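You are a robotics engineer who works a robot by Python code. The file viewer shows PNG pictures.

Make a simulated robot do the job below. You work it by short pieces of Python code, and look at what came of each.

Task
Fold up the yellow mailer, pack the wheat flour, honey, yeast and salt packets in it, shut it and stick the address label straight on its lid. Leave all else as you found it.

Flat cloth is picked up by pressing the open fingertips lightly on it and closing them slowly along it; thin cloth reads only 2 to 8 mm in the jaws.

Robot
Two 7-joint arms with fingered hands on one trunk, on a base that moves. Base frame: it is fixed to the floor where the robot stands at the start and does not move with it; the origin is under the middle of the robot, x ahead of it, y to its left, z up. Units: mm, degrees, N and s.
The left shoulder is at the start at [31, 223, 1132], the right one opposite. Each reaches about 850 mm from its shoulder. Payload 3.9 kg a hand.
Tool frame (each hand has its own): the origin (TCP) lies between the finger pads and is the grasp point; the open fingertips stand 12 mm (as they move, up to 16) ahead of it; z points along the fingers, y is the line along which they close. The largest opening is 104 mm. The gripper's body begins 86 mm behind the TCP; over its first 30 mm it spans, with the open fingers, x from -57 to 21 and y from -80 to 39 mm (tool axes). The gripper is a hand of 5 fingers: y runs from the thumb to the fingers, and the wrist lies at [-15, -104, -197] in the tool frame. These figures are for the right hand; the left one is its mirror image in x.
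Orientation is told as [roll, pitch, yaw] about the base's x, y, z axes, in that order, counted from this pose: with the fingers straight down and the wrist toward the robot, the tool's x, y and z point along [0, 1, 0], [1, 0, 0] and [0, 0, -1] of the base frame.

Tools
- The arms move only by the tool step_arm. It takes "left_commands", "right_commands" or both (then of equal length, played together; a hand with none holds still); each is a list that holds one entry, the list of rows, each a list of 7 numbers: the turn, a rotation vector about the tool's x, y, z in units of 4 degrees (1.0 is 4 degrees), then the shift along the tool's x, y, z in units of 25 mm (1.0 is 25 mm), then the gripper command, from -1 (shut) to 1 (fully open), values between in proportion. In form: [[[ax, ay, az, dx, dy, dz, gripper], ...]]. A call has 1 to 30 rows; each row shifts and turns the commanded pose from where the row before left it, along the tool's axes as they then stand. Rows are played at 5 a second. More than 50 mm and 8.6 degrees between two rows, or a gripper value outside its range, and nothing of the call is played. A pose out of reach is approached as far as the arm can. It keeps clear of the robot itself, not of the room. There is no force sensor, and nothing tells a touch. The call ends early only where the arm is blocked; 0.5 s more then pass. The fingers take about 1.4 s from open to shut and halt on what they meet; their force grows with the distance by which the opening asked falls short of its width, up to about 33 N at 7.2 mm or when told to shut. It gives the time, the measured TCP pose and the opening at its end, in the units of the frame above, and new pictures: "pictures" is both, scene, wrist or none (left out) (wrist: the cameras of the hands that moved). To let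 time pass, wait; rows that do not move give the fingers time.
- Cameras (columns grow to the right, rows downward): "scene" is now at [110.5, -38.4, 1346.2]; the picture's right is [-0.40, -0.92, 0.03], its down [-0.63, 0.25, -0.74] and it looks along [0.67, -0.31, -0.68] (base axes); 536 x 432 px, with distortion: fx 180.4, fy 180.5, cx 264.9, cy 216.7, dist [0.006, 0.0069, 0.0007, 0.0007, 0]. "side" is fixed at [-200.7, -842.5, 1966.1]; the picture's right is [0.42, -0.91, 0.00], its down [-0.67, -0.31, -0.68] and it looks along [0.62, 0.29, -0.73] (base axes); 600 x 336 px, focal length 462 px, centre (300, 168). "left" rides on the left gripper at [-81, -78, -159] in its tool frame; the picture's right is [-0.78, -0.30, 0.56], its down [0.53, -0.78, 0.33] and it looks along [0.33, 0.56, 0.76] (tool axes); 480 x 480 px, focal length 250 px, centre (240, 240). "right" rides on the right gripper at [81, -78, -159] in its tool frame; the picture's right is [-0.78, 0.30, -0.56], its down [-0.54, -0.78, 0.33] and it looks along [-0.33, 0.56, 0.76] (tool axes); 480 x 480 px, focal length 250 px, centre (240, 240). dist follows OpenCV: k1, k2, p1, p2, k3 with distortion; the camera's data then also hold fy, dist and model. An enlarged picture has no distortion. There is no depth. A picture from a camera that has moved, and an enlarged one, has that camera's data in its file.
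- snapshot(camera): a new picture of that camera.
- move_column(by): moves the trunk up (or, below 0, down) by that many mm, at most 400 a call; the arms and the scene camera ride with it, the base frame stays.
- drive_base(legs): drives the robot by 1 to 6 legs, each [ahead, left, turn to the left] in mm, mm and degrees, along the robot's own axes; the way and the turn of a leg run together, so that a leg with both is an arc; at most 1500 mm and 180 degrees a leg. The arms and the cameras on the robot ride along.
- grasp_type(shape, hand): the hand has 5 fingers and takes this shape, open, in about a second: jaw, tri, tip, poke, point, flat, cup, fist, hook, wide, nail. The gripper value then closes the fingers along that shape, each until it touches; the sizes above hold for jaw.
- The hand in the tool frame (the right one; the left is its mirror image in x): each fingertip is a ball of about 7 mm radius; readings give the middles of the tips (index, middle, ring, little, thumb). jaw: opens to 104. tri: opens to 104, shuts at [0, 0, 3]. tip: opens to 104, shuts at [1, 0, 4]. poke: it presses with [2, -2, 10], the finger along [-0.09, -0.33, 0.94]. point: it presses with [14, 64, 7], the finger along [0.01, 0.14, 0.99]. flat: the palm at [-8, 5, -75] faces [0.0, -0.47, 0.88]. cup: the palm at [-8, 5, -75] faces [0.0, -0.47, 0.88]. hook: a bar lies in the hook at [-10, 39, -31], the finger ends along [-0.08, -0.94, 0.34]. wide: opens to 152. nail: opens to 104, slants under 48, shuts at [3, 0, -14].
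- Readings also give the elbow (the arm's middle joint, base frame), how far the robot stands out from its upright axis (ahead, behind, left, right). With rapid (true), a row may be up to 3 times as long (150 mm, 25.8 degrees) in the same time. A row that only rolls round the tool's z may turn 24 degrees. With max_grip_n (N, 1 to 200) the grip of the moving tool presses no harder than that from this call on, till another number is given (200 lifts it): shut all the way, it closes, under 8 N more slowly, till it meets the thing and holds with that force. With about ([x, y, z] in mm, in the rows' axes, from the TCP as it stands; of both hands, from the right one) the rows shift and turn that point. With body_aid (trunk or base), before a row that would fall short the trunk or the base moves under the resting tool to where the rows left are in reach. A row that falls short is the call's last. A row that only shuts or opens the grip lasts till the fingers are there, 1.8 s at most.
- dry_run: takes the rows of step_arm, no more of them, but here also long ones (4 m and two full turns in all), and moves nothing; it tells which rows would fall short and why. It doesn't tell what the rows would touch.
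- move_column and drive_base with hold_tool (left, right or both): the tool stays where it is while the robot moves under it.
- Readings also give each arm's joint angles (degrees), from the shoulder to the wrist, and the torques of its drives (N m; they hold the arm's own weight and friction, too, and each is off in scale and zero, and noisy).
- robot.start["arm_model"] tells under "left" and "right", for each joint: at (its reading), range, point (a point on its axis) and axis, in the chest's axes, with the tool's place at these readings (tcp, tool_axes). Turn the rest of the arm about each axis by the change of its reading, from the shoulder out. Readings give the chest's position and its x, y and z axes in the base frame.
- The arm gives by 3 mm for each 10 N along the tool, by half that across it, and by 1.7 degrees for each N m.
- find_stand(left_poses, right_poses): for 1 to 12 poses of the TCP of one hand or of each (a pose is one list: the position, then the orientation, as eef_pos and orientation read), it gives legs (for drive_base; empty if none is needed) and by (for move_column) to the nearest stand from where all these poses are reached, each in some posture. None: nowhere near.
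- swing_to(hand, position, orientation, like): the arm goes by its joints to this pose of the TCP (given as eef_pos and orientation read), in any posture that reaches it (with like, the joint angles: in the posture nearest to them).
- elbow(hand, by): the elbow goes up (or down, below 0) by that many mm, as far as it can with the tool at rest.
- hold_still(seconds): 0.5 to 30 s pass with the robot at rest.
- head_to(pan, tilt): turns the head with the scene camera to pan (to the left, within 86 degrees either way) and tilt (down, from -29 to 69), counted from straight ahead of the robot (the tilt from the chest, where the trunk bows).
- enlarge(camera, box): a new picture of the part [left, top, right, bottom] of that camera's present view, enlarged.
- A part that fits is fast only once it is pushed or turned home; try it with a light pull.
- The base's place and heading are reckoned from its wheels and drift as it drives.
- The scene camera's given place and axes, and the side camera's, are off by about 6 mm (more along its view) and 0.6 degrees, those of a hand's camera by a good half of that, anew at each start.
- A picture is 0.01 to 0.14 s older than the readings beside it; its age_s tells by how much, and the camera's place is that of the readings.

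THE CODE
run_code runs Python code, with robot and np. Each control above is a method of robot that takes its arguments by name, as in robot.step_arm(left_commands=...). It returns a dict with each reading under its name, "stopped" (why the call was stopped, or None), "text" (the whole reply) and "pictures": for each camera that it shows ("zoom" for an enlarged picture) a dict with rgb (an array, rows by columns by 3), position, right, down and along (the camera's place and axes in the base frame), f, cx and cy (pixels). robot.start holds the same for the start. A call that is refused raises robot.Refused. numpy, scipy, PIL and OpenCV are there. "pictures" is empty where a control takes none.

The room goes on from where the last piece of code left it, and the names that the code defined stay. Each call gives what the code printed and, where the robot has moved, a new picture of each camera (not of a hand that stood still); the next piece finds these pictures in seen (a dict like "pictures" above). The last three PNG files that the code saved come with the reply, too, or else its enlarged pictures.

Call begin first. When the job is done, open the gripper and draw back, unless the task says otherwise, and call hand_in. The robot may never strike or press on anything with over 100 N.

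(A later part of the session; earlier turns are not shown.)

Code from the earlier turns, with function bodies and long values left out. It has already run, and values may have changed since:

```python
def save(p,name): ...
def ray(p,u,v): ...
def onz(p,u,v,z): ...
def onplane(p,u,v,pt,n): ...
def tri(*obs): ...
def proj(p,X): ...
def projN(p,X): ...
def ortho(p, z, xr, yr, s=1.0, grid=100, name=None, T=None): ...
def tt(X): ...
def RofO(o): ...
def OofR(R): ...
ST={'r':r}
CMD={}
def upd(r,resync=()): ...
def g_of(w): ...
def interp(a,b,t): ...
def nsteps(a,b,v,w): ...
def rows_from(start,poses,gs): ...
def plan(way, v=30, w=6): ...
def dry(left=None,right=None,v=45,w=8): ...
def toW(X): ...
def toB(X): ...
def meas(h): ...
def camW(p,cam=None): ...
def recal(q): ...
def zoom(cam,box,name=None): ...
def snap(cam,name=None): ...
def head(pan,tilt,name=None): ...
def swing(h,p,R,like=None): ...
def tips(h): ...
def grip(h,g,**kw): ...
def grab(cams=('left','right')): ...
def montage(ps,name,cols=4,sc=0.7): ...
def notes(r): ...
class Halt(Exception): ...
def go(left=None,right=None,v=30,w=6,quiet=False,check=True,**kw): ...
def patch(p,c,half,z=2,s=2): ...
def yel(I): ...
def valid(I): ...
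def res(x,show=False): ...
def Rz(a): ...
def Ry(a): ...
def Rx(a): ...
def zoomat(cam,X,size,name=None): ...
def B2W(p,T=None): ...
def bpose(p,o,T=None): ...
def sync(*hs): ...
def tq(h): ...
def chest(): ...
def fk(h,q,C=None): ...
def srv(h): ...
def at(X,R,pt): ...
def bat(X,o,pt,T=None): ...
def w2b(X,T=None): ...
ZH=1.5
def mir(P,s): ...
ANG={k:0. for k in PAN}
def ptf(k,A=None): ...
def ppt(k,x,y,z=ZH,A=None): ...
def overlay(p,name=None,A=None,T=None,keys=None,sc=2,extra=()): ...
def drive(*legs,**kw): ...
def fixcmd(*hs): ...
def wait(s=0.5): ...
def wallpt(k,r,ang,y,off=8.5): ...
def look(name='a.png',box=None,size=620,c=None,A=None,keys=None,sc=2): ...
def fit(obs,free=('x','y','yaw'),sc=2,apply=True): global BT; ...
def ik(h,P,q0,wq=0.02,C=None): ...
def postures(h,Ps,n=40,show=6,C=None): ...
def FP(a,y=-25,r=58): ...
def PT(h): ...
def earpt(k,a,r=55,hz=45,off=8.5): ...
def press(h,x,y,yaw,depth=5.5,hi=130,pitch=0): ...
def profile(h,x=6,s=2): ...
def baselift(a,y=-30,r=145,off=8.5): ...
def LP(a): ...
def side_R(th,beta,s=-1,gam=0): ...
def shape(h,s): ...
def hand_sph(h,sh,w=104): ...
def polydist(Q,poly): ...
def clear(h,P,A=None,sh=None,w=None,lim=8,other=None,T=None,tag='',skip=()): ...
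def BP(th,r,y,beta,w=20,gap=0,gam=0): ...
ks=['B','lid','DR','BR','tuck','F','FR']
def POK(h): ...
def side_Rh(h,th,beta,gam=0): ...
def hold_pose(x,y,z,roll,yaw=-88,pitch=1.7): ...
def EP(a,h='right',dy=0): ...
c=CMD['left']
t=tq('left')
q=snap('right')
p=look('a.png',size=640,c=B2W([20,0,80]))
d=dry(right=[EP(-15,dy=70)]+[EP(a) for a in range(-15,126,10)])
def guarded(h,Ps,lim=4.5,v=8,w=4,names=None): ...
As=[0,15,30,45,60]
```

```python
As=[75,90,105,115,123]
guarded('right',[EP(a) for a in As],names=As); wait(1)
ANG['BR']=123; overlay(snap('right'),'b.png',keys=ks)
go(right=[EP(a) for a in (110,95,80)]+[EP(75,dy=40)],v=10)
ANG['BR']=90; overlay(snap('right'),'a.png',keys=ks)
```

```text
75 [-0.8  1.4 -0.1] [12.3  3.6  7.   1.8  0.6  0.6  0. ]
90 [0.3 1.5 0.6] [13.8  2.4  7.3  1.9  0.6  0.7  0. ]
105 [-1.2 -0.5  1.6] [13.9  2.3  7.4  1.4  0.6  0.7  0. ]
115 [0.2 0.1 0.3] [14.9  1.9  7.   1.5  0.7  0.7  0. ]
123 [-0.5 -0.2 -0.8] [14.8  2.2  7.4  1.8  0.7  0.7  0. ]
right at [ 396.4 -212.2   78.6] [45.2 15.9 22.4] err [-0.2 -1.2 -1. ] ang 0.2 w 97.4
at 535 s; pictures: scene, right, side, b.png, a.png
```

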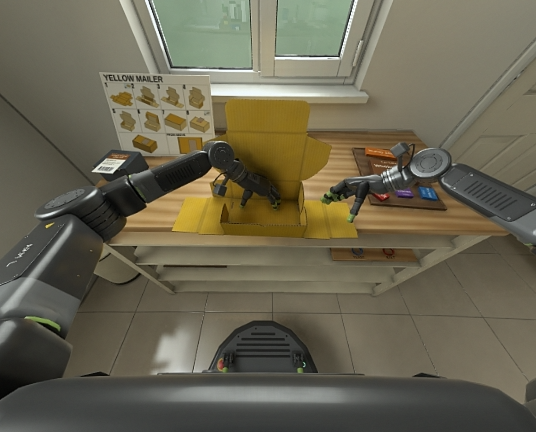

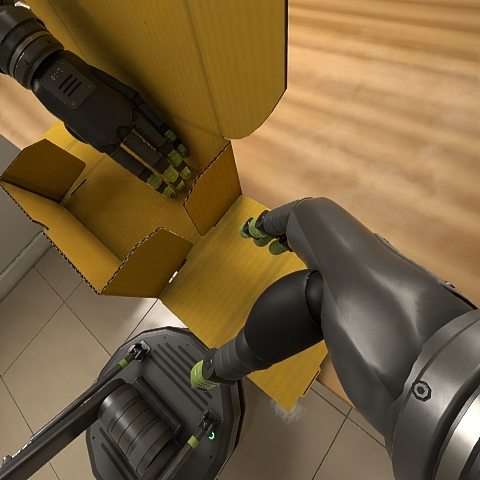

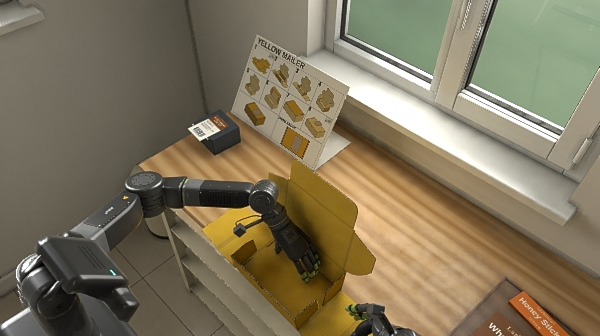

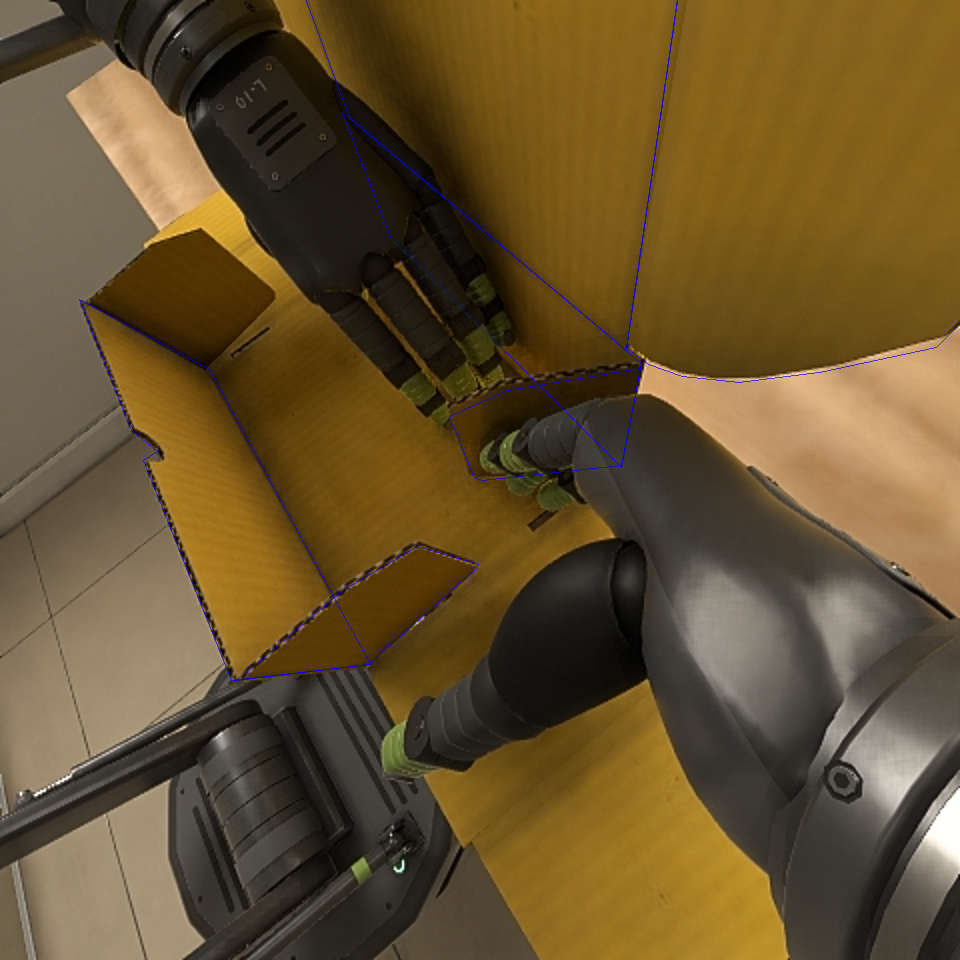

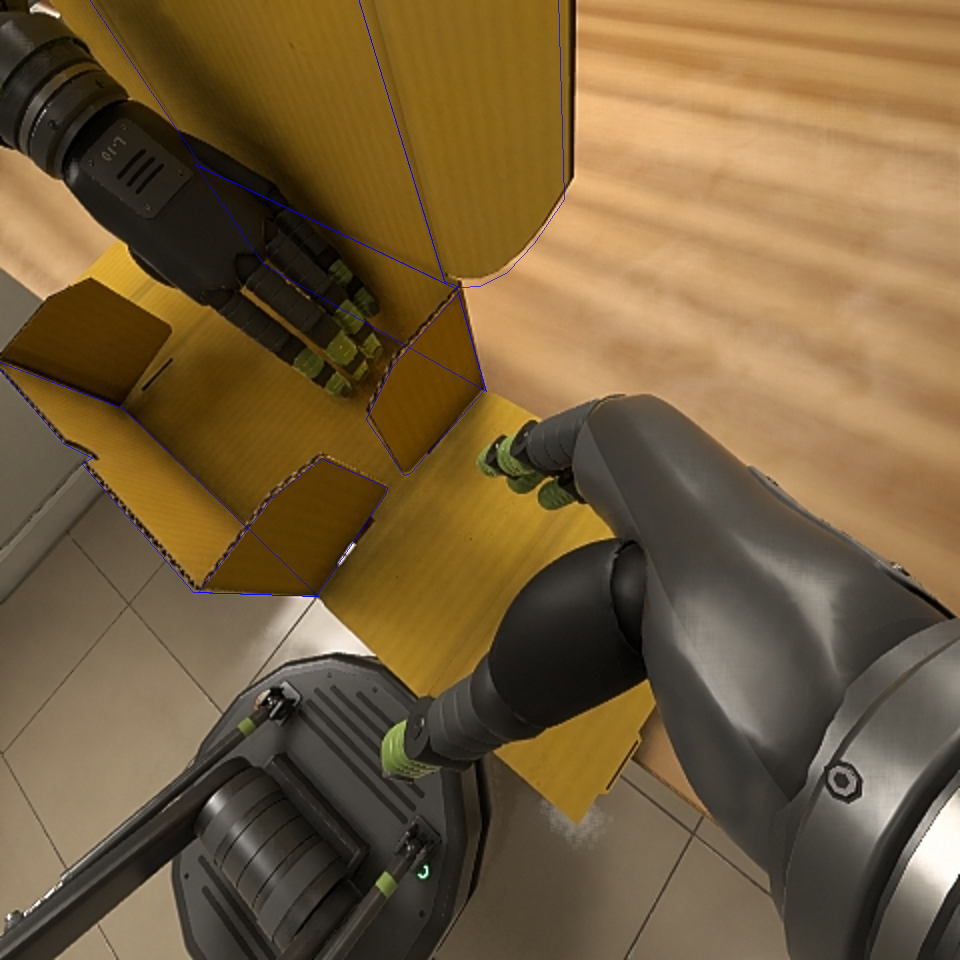

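```python
ANG['B']=84
def hold(h,x,y,z,roll,yaw=90):
    s=1 if h=='left' else -1
    R=Ry(-roll)@RofO([0,1.7*roll/28,-s*yaw]); return bat([x,y,z],R,[-3*s,0,2.5])+(1.0,)
go(left=[hold('left',29,20,18,3),hold('left',5,20,25,5),hold('left',0,20,130,5),hold('left',-30,240,170,5,70)],v=20)
go(right=[EP(75,dy=130),hold('right',-40,-200,170,10,80),hold('right',0,-20,130,5)])
print(ST['r']['right_joint angles'],ST['r']['left_joint angles'])
go(right=[hold('right',5,-20,25,5),hold('right',10,-20,16,3)],v=15); fixcmd('right')
go(right=hold('right',29,-20,15,3),v=5); t=tq('right')
go(right=hold('right',29,-20,6,3),v=4); print(tq('right')-t)
d=dry(left=[EP(-15,'left',dy=110),EP(-15,'left',dy=60)]+[EP(a,'left') for a in range(-15,126,10)]); assert d['text'].startswith('every')
go(left=[EP(-15,'left',dy=110),EP(-15,'left',dy=60)])
q=snap('left'); overlay(q,'b.png'); p=look('a.png',size=640,c=B2W([20,0,80]))
```

```text
left at [408.8 243.6 171.6] [  5.   -1.5 -72.6] err [ 0.2  0.4 -1.1] ang 0.3 w 101.1
right at [427.8 -18.5 133.6] [-5.   0.6 87.5] err [-0.   0.3  0.8] ang 0.3 w 97.4
[87.0, 30.6, -71.1, 94.1, 96.6, -70.6, -27.8] [87.8, 63.4, -66.5, 102.8, 108.6, -73.2, -35.2]
right at [438.4 -18.3  18.2] [-3.   0.4 87.5] err [ 0.5  0.9 -0.5] ang 0.2 w 97.4
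right at [457.4 -18.4  16.9] [-3.   0.4 87.5] err [ 0.5  1.6 -0.8] ang 0.2 w 97.4
right at [456.  -18.7  12.3] [-3.3 -0.4 87.5] err [-0.9  1.4  3.6] ang 0.7 w 97.4
[-3.4  0.8 -3.  -0.8 -0.5 -0.8 -0. ]
every row is in reach
left fingertips at the last pose, as now bent (base frame): [[428.0, -490.0, 896.0], [437.0, -482.0, 884.0], [448.0, -475.0, 875.0], [470.0, -462.0, 878.0], [380.0, -386.0, 925.0]]
left at [487.  222.3  83.7] [-44.8  15.8  -2.1] err [-1.3 -0.5 -1.3] ang 0.4 w 101.1
at 559 s; pictures: scene, right, left, side, b.png, a.png
```

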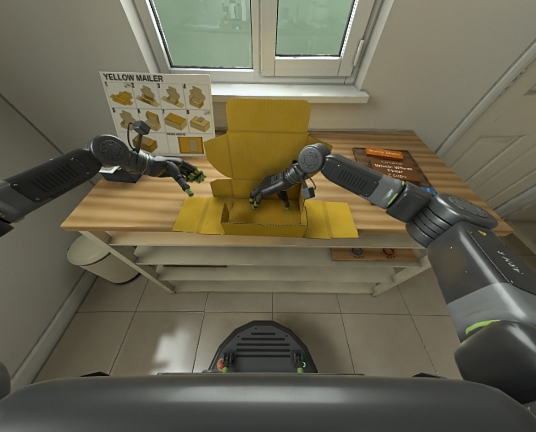

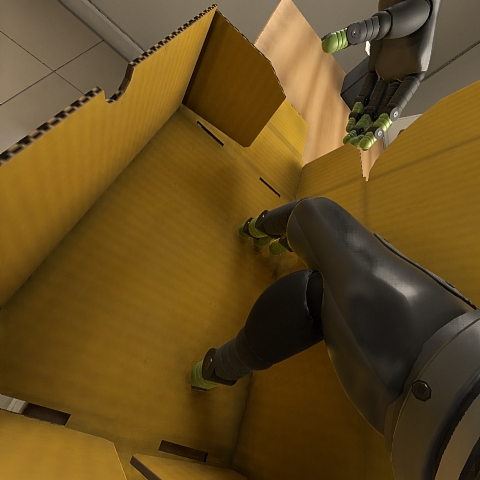

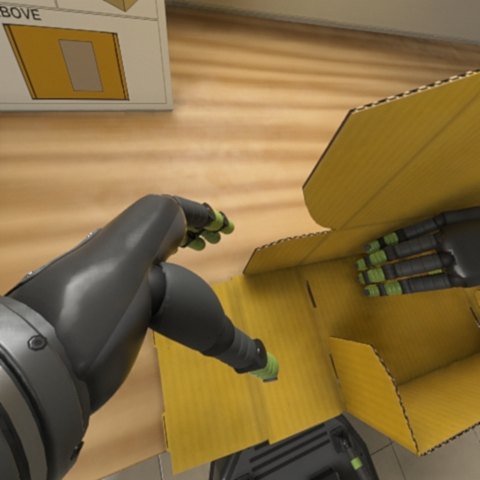

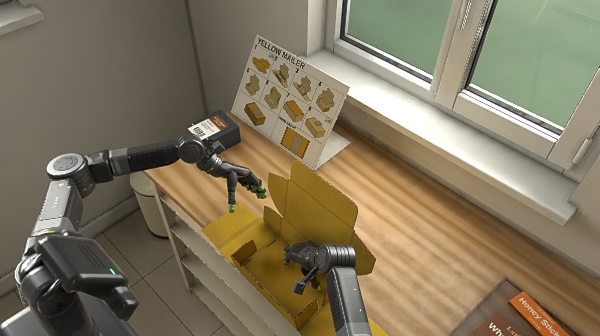

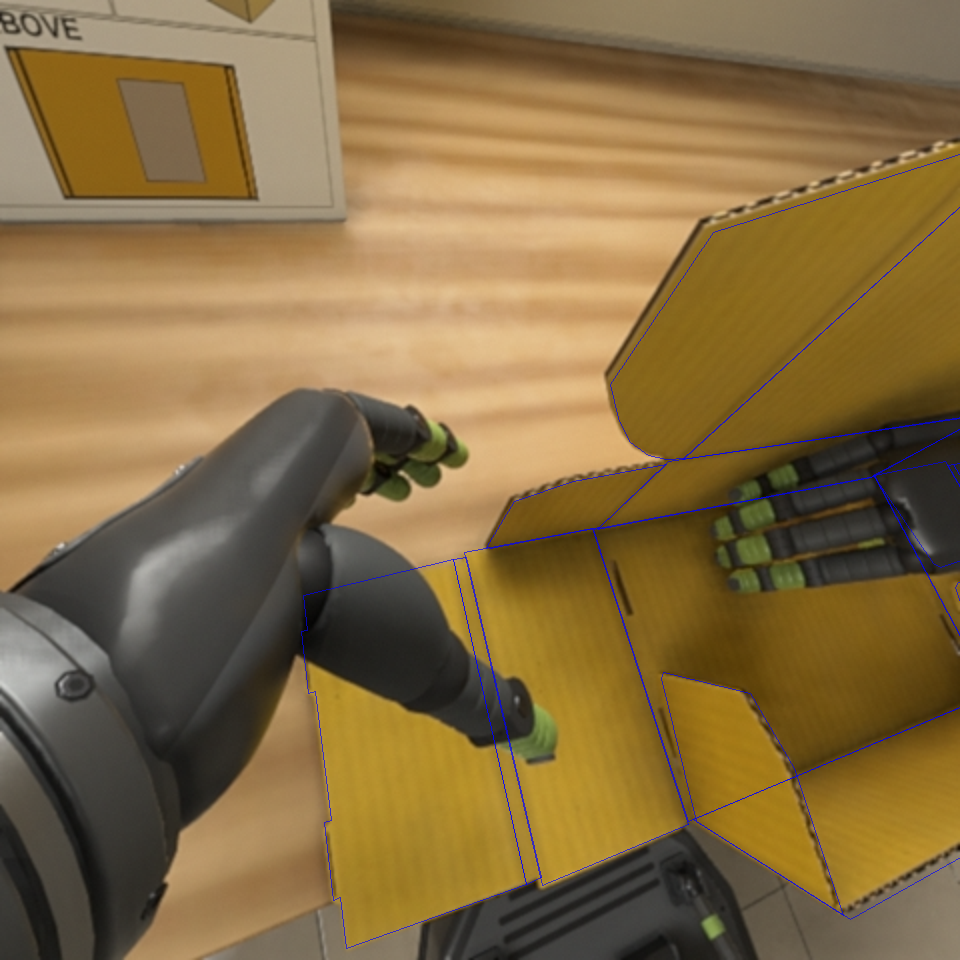

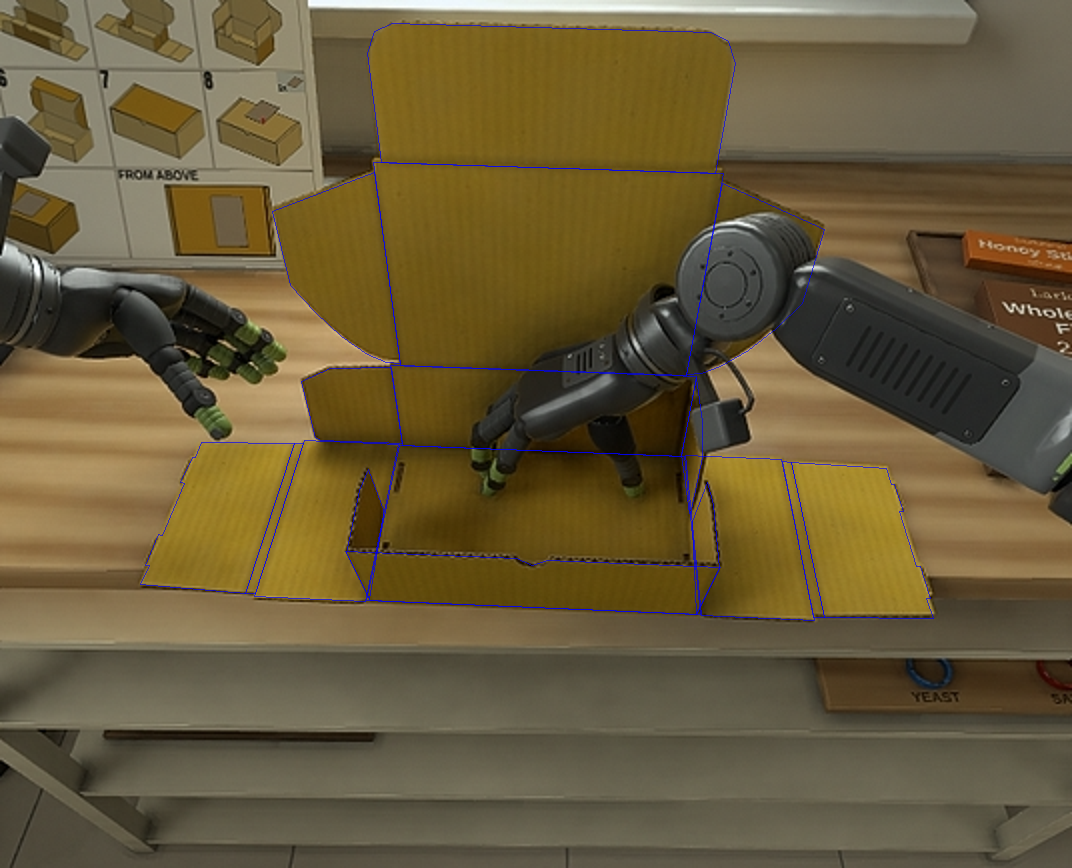

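```python
go(left=EP(-15,'left'),v=15); fixcmd('left')
As=[0,15,30,45,60,75,90,105,115,124]
ok=guarded('left',[EP(a,'left') for a in As],names=As); wait(1)
ks=['B','lid','DL','BL','F','FL']
ANG['BL']=124; overlay(snap('left'),'b.png',keys=ks)
if ok:
    go(left=[EP(a,'left') for a in (110,95,80)]+[EP(75,'left',dy=40)],v=10)
    ANG['BL']=90; overlay(snap('left'),'a.png',keys=ks)
```

```text
left at [485.1 162.1  55.5] [-44.8  15.8  -2.1] err [-0.7 -0.8  0.5] ang 0.4 w 101.1
0 [-1.  -0.5 -0.2] [14.5  0.2  4.4  2.8  0.1  0.8 -0. ]
15 [-0.1  0.5  0.4] [14.2  0.6  4.4  3.2  0.1  0.7  0.1]
30 [-1.2  1.5 -1. ] [14.   0.6  4.2  3.1  0.3  0.5 -0. ]
45 [ 1.8  1.5 -0.9] [13.7  0.3  4.3  3.1  0.4  0.5  0. ]
60 [ 0.7  0.7 -1.2] [13.9  0.7  4.4  3.2  0.5  0.3 -0. ]
75 [-0.3  0.8 -0.3] [14.8 -0.2  4.4  3.7  0.5  0.6  0.1]
90 [ 1.4  0.1 -1.3] [15.4  0.1  4.3  3.5  0.5  0.6  0. ]
105 [0.  0.6 0.3] [16.  -0.2  4.2  3.4  0.6  0.6  0. ]
115 [-0.9  0.1 -0.4] [16.2 -1.1  4.3  3.1  0.5  0.6  0.1]
124 [-0.  -0.4 -0.7] [16.6 -0.3  4.2  3.5  0.6  0.6  0.1]
left at [415.1 216.4  80.5] [-45.2  15.7 -27.1] err [-0.2  1.2  0. ] ang 0.4 w 103.8
at 577 s; pictures: scene, left, side, b.png, a.png
```

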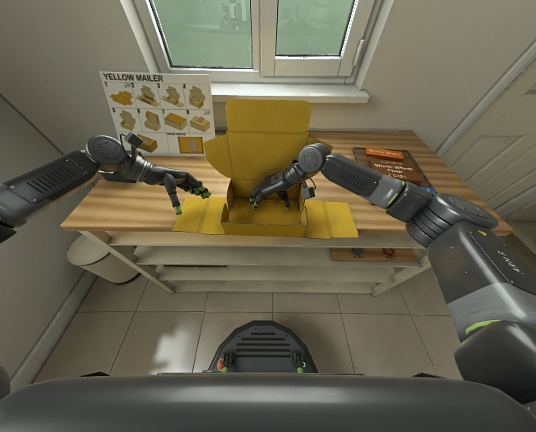

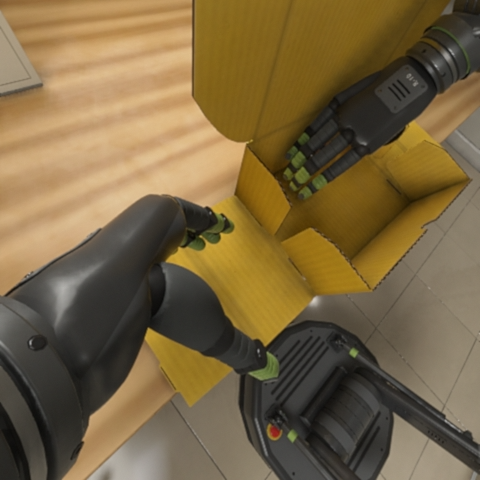

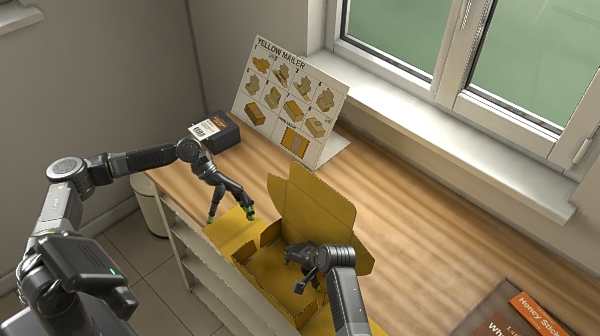

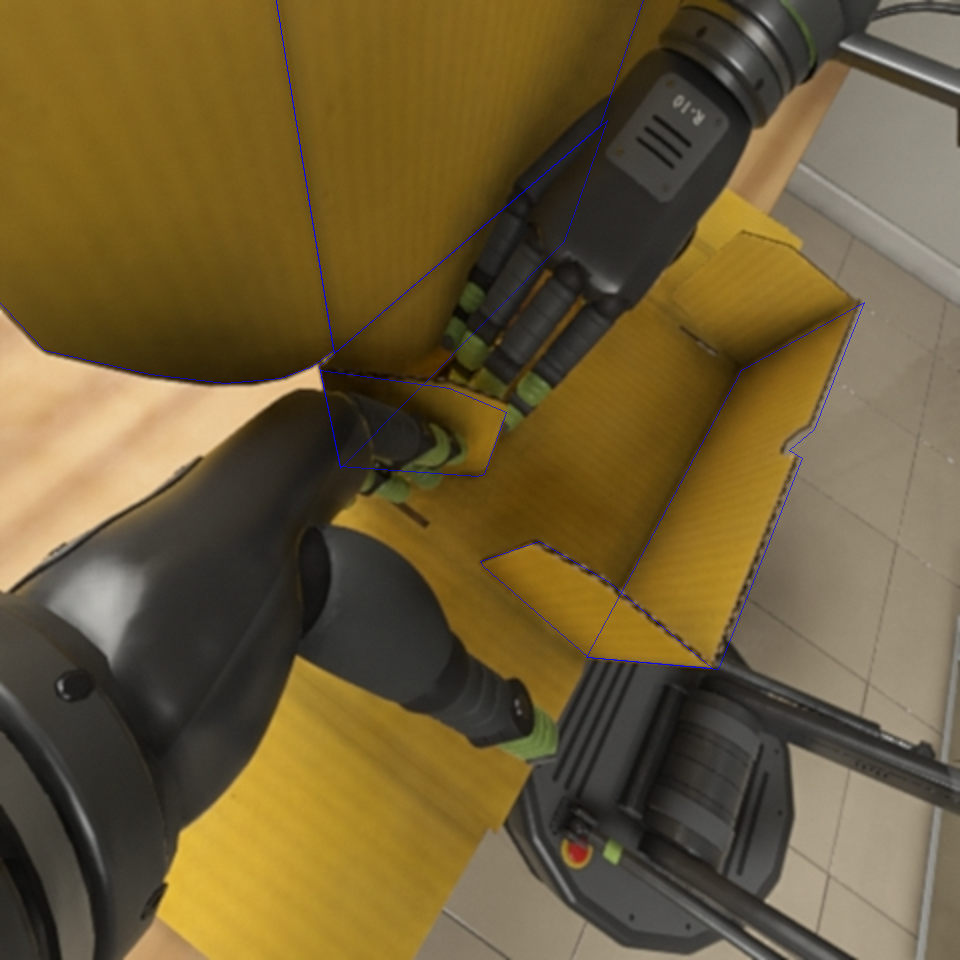

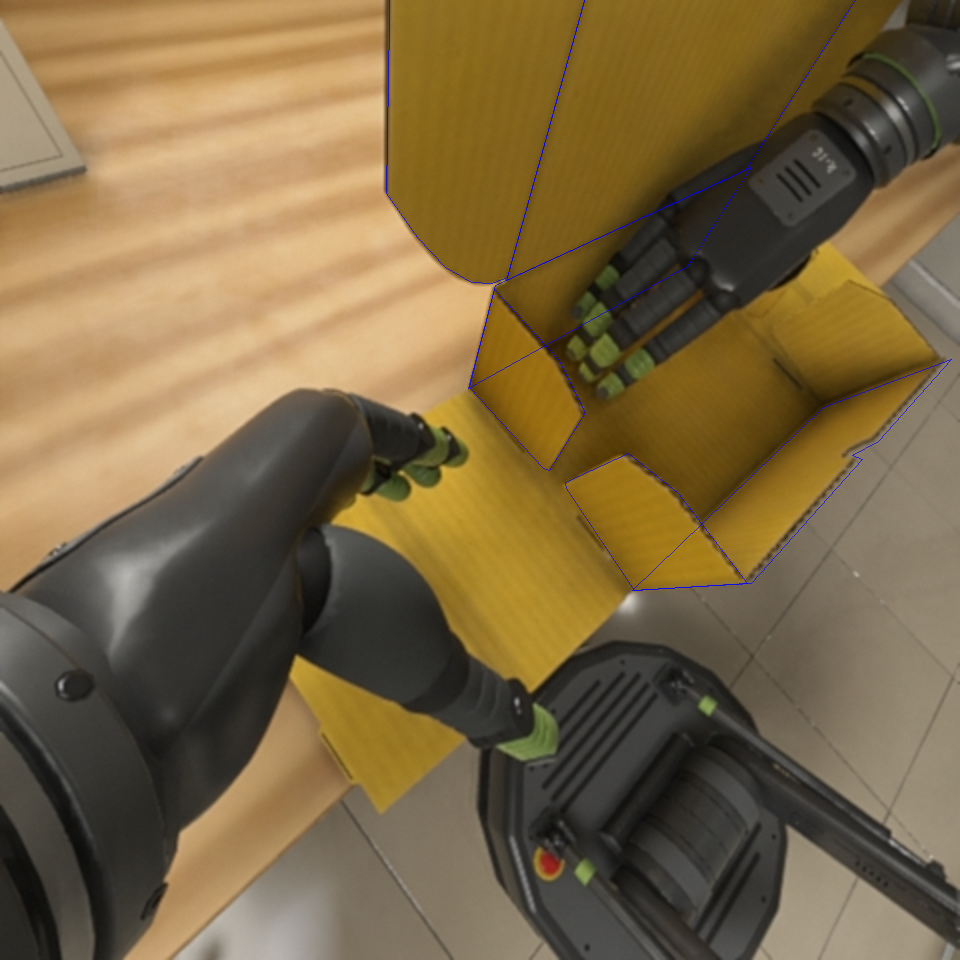

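```python
ANG.update(F=81,B=83.5)
def holdw(h,x,y,z,w=70,roll=0,yaw=90):
    P=hold(h,x,y,z,roll,yaw); return P[:2]+(g_of(w),)
go(right=[hold('right',29,-20,18,3),holdw('right',-12,-44,20)],v=10); fixcmd('right'); t=tq('right')
clear('right',CMD['right'],{'SL':90,'PL':45,'IL':45},lim=20); clear('right',CMD['right'],{'SL':90,'PL':55,'IL':55},lim=20)
go(right=holdw('right',-12,-44,5.5),v=4); print(tq('right')-t)
go(left=bat([-100,300,130],[0,-25,-45],PT('left')))
shape('left','point')
def sidept(h,a,r,x,off=8.5):
    s=1 if h=='left' else -1; k='SL' if s==1 else 'SR'; return ppt(k,x,s*(123.5+r),ZH-off,{**ANG,k:a})
def SP(h,a,x=None):
    s=1 if h=='left' else -1
    return bat(sidept(h,a,70,(-67+min(max(a,0),15)*0.5) if x is None else x),[0,-58,-s*(12+max(a,0)*0.2)],PT(h))
W1=[bat([-125,280,60],[0,-45,-40],PT('left')),SP('left',-9,-105),SP('left',-9,-68)]
for P in W1: clear('left',P)
for a in (0,20,50,80,88): clear('left',SP('left',a),{'SL':a},tag=a,other=CMD['right'])
d=dry(left=W1+[SP('left',a) for a in range(0,90,8)])
```

```text
right at [414.7 -42.5  22.6] [ 0.   0.4 87.5] err [-0.4 -0.2  0.1] ang 0.4 w 69.9
 {'idxtip/base': 8.6, 'midtip/base': 8.6, 'thtip/base': 8.6, 'idxtip/table': 11.6, 'midtip/table': 11.6, 'thtip/table': 11.6, 'ringtip/base': 12.1, 'ringtip/table': 15.1, 'mid/base': 15.7}
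 {'idxtip/base': 8.6, 'midtip/base': 8.6, 'thtip/base': 8.6, 'idxtip/table': 11.6, 'midtip/table': 11.6, 'thtip/table': 11.6, 'ringtip/base': 12.1, 'ringtip/table': 15.1, 'mid/base': 15.7}
right at [415.5 -42.7  13.7] [-0.3 -0.2 87.5] err [ 0.4 -0.4  5.7] ang 0.4 w 67.9
[-4.5  0.8 -3.5 -0.8 -0.9 -0.7 -0.1]
left at [308.4 358.2 103.6] [  0.1 -25.2 -47.1] err [-1.5  1.1 -0.7] ang 0.4 w 103.8
left point [[-14.1, 59.0, 2.6], [9.7, -6.9, -57.5], [25.6, -9.8, -62.1], [37.5, -9.3, -67.3], [-18.4, 30.9, -26.7]]
 {}
 {}
 {'idxtip/table': 7.5}
0 {'idx/SL': -0.5, 'idxtip/SL': 0.8, 'idx/PL': 3.8, 'idxtip/table': 6.4, 'idxtip/PL': 7.0}
20 {'idx/SL': 0.3, 'idxtip/SL': 0.8, 'idx/PL': 2.3, 'idx/IL': 7.1, 'idxtip/PL': 7.2}
50 {'idxtip/SL': 0.7, 'idx/SL': 4.4, 'idx/PL': 6.0, 'idxtip/PL': 7.4}
80 {'idxtip/SL': 0.4, 'idxtip/PL': 7.5}
88 {'idxtip/SL': 0.3, 'idxtip/FL': 6.2, 'idxtip/PL': 7.5}
left hand would fall short: row 1, 2, 3, 4, 5, 6, 7, 8, 9, 10, 11, 12, 13, 14, 15 (row 1: joint 3, 5 at its end (1 is at the shoulder); short by 10.0 mm and 2.0 degrees; another posture of the arm reaches the last pose; with body_aid the robot looks for a place from which the rows are in reach)
left fingertips at the last pose, as now bent (base frame): [[359.0, -419.0, 916.0], [324.0, -336.0, 892.0], [332.0, -323.0, 892.0], [339.0, -312.0, 895.0], [330.0, -390.0, 908.0]]
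at 587 s; pictures: scene, right, left, side
```

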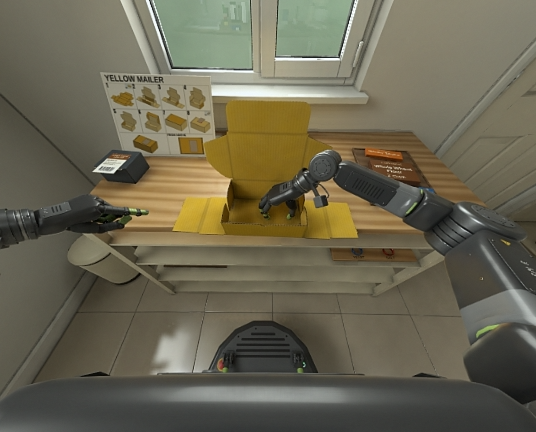

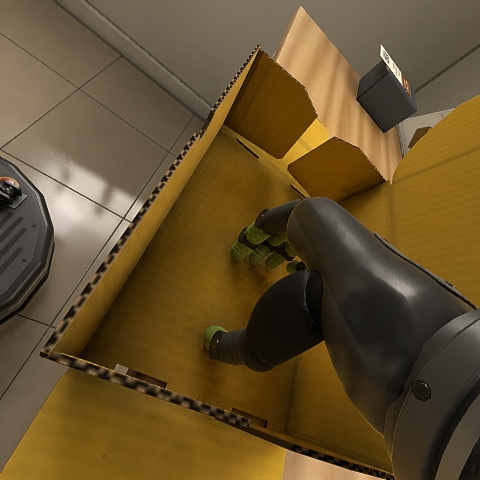

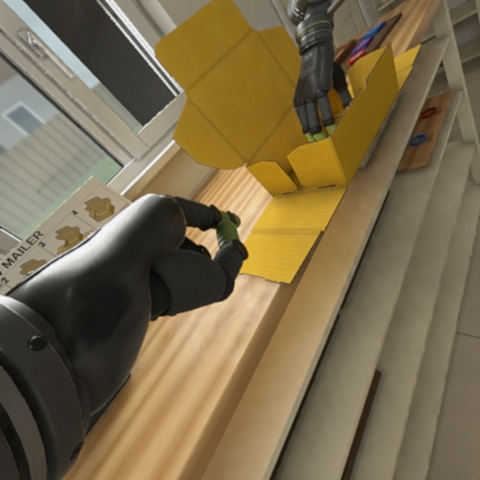

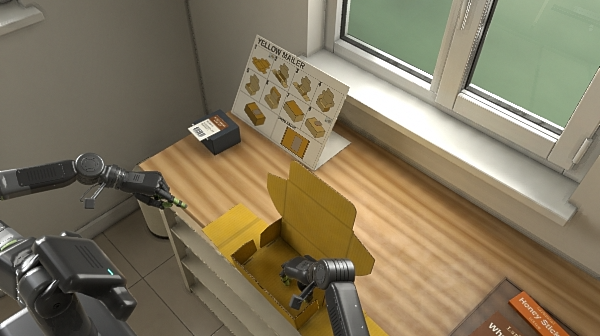

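```python
print(ST['r']['left_joint angles'])
W0=bat([-125,290,130],[0,-40,-45],PT('left'))
path=[W0]+W1+[SP('left',a) for a in range(0,90,22)]
Qs=postures('left',path,n=40,show=10)
for Q in Qs[:2]: print(Q.round())
```

```text
[71.9, 105.8, -81.6, 119.0, 149.6, -33.7, -73.3]
mg 19 [-41.  56.  43. 120. -48.  47. 111.] [-18.  33.  -6. 125. -67.   9.  95.] elbow [-141.  508.  150.]
mg 19 [ 17. 113. -57. 120.  42.  43.  32.] [ 31.  70. -77. 125.  94.  42. -44.] elbow [-44. 539. 394.]
mg 19 [ 16. 113. -56. 120.  43.  44.  31.] [ 29.  70. -75. 125.  93.  41. -44.] elbow [-41. 538. 397.]
mg 19 [ 13. 114. -54. 120.  44.  45.  30.] [ 27.  70. -72. 125.  93.  40. -44.] elbow [-36. 537. 401.]
mg 19 [ 11. 115. -53. 120.  46.  46.  29.] [ 24.  70. -69. 125.  93.  39. -44.] elbow [-32. 535. 406.]
mg 19 [  6. 116. -51. 120.  49.  48.  26.] [ 19.  69. -63. 125.  92.  37. -45.] elbow [-21. 532. 414.]
mg 19 [-45.  58.  45. 120. 136. -45. -72.] [-18.  35.  -7. 125. 121.  -7. -91.] elbow [-141.  514.  165.]
mg 12 [-26. 135. -41. 120.  72.  72.  10.] [ -9.  55. -27. 125.  80.  17. -42.] elbow [ 95. 473. 468.]
mg 7 [-59.  64.  51. 120. 150. -38. -84.] [ -17.   39.  -10.  125.  148.   -5. -117.] elbow [-138.  532.  214.]
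mg 2 [-64.  66.  54. 120. -25.  37.  92.] [-17.  39. -10. 125. -24.   4.  55.] elbow [-135.  535.  228.]
[[-41.  56.  43. 120. -48.  47. 111.]
 [-36.  45.  29. 117. -49.  42.  97.]
 [-31.  -1.  13. 117. -59.  29.  64.]
 [-25.   2.  10. 114. -61.  25.  67.]
 [-26.   4.   9. 116. -62.  22.  70.]
 [-24.  13.   6. 119. -64.  18.  79.]
 [-23.  21.   3. 122. -65.  15.  87.]
 [-21.  28.  -1. 124. -66.  11.  92.]
 [-18.  33.  -6. 125. -67.   9.  95.]]
[[ 17. 113. -57. 120.  42.  43.  32.]
 [ 21.  99. -70. 117.  51.  44.  12.]
 [ 16.  64. -82. 117.  90.  67. -50.]
 [ 20.  62. -80. 114.  94.  63. -49.]
 [ 20.  64. -80. 116.  95.  62. -50.]
 [ 24.  68. -79. 119.  95.  57. -47.]
 [ 26.  71. -78. 122.  94.  52. -45.]
 [ 29.  72. -77. 125.  94.  47. -45.]
 [ 31.  70. -77. 125.  94.  42. -44.]]
at 587 s; pictures: none, as the robot has not moved
```

```python
go(left=(CMD['left'][0]+[-10,0,60],CMD['left'][1]),quiet=True)
Pw=(W0[0]+[0,0,30],W0[1]); q,e=ik('left',Pw,Qs[1][0]); swing('left',*Pw,like=q); fixcmd('left')
d=dry(left=W1+[SP('left',a) for a in range(0,90,8)]); assert d['text'].startswith('every')
go(left=W1[:2],v=25); fixcmd('left'); print(w2b(tips('left'))[0])
go(left=W1[2],v=8); print(w2b(tips('left'))[0],tq('left'))
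As=[0,8,16,24,32,40]
ok=guarded('left',[SP('left',a) for a in As],names=As); print('right',meas('right')[0]-CMD['right'][0])
ANG['SL']=40; p=look('a.png',size=560,c=B2W([0,60,60]))
```

```text
left swung [290.  341.5 120.5] [  0.2 -40.1 -47.4] None [19.6, 117.4, -55.9, 121.5, 41.9, 44.5, 36.3]
every row is in reach
left fingertips at the last pose, as now bent (base frame): [[358.0, -419.0, 917.0], [323.0, -336.0, 893.0], [331.0, -322.0, 893.0], [339.0, -312.0, 895.0], [330.0, -390.0, 909.0]]
left at [299.2 216.7 -70.5] [  0.4 -58.  -14.5] err [-0.1 -2.2  0.2] ang 0.3 w 0.1
[-105.7  189.1  -21.9]
left at [336.6 218.1 -70.7] [  0.4 -58.  -14.5] err [0.3 0.7 0. ] ang 0.3 w 0.1
[-68.4 192.  -22.1] [ 6.9  4.7  1.7  6.8 -0.7  0.8  0.1]
0 [ 0.1 -0.4  0.3] [ 7.6  5.3  2.   6.8 -0.6  0.7  0.1]
8 [ 1.3 -0.2 -1. ] [ 8.1  5.   2.7  6.8 -0.8  1.   0.2]
16 [ 0.1 -0.7 -0.9] [ 8.5  5.1  2.6  7.3 -0.8  1.   0.2]
24 [-0.  -0.1 -2.1] [ 8.3  5.4  2.7  7.2 -0.8  1.   0.3]
32 [ 0.3 -1.2  0.9] [ 7.5  5.3  2.6  7.6 -0.8  1.   0.2]
40 [ 0.1  0.1 -0.5] [ 8.1  5.3  2.6  7.6 -0.8  0.9  0.2]
right [ 0.7 -1.   5.7]
at 602 s; pictures: scene, right, left, side, a.png
```

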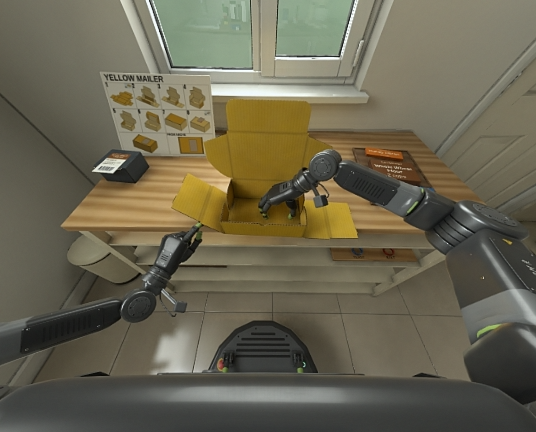

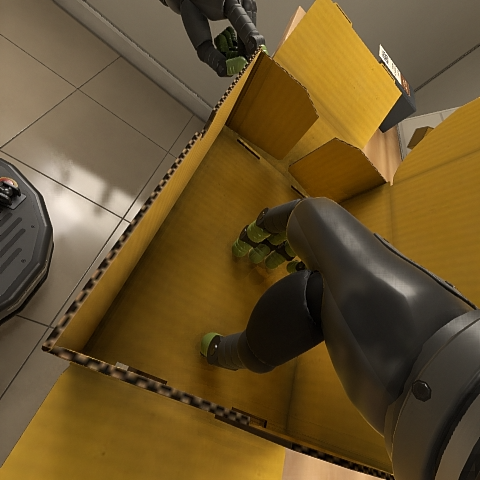

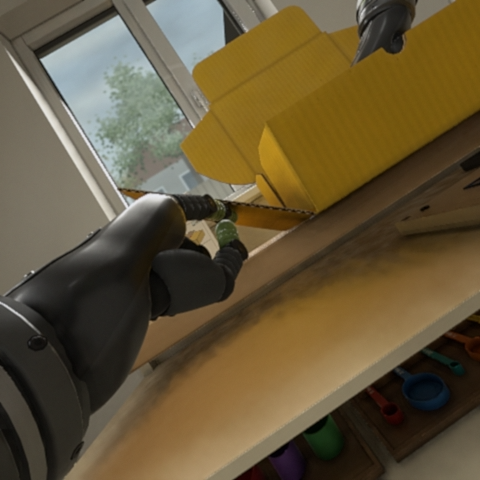

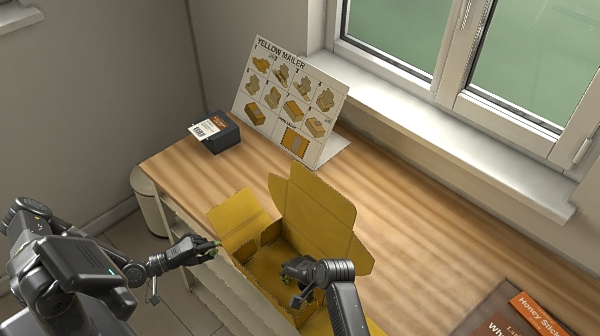

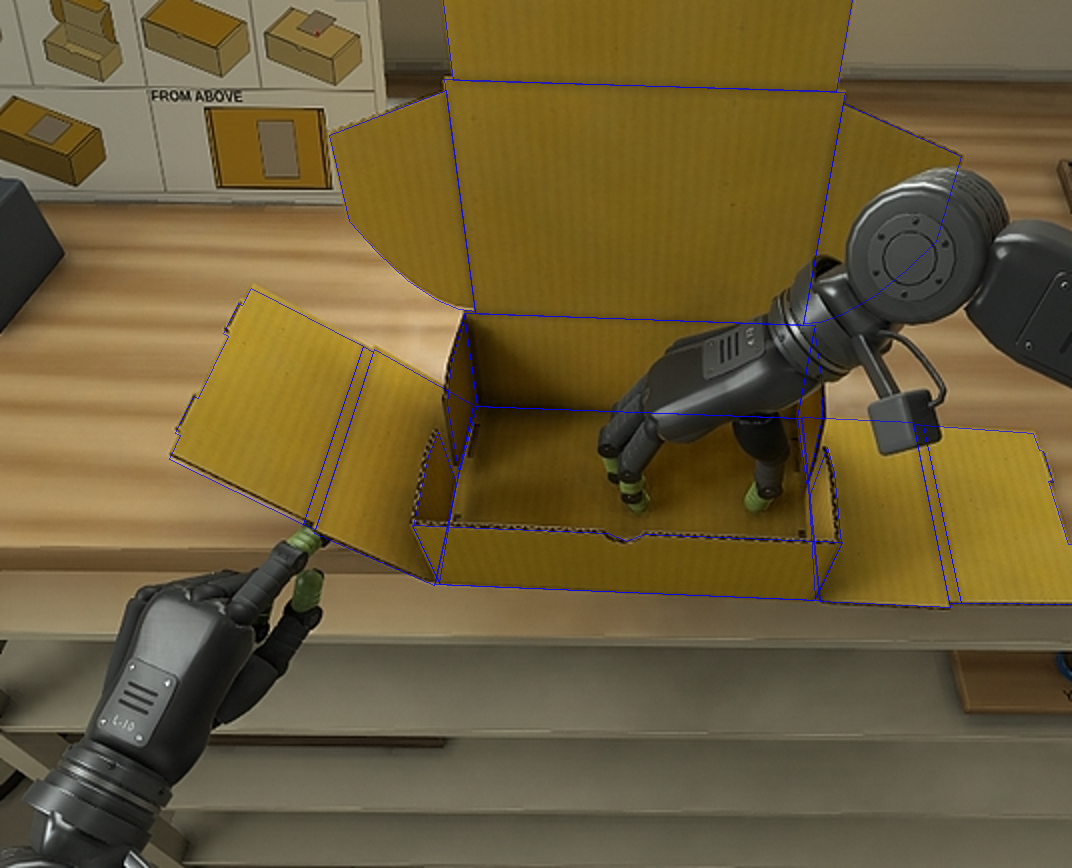

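```python
As=[50,60,70,80,86,90]
ok=guarded('left',[SP('left',a) for a in As],names=As); print('right',meas('right')[0]-CMD['right'][0])
ANG['SL']=90; p=look('b.png',size=480,c=B2W([0,60,80])); wait(3)
go(left=[SP('left',a) for a in (80,70,58)]+[SP('left',58,-115)],v=10)
ANG['SL']=66
def FWP(h,a,y,r=62): return bat(wallpt('F',r,a,y),[0,-50,-30 if h=='left' else 30],PT(h))
d=dry(left=[FWP('left',60,110),FWP('left',65,70),FWP('left',91,70)]); assert d['text'].startswith('every')
go(left=[FWP('left',58,110),FWP('left',65,70)],v=15)
guarded('left',[FWP('left',a,70) for a in (78,85,91)],v=5); wait(2)
go(left=[FWP('left',80,70),FWP('left',60,80)],v=8)
ANG['F']=88; p=look('a.png',size=480,c=B2W([0,60,80]))
```

```text
50 [-0.2 -1.5 -0.2] [ 8.   5.3  3.   7.5 -0.9  1.   0.2]
60 [-0.3  0.3 -1.1] [ 8.2  4.4  2.8  7.6 -0.7  0.8  0.1]
70 [ 0.3 -0.4  1. ] [ 8.5  4.   2.9  7.5 -0.8  0.8  0.2]
80 [ 0.4  0.5 -0.4] [ 7.8  3.9  2.7  7.3 -0.5  0.7  0.1]
86 [ 0.4 -0.1 -0.4] [ 8.4  4.1  2.8  7.5 -0.7  0.8  0.2]
90 [ 0.4  0.  -0.2] [ 8.6  3.8  2.5  7.9 -0.6  0.6  0.1]
right [ 0.7 -1.   5.7]
left at [293.1 201.2   3.5] [ -0.1 -57.8 -25.9] err [-0.4 -0.2  0. ] ang 0.2 w 96.0
every row is in reach
left fingertips at the last pose, as now bent (base frame): [[309.0, -469.0, 914.0], [273.0, -384.0, 898.0], [281.0, -370.0, 899.0], [289.0, -360.0, 901.0], [281.0, -439.0, 907.0]]
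left at [287.9 108.7   6.2] [ -0.2 -50.1 -32.3] err [-0.8 -1.2 -0.3] ang 0.2 w 96.0
0 [-0.3 -0.7 -1.2] [ 7.7  3.9  2.3  7.4 -0.6  0.4  0.2]
1 [-1.1 -1.3 -0.5] [ 7.8  3.3  2.3  7.5 -0.7  0.4  0.1]
2 [-1.1 -1.9 -0.3] [ 8.3  3.2  2.3  7.6 -0.7  0.5  0.1]
left at [284.5 119.9   3. ] [ -0.4 -50.1 -32.3] err [-0.2 -0.2 -0.3] ang 0.3 w 96.0
at 621 s; pictures: scene, left, side, b.png, a.png
```

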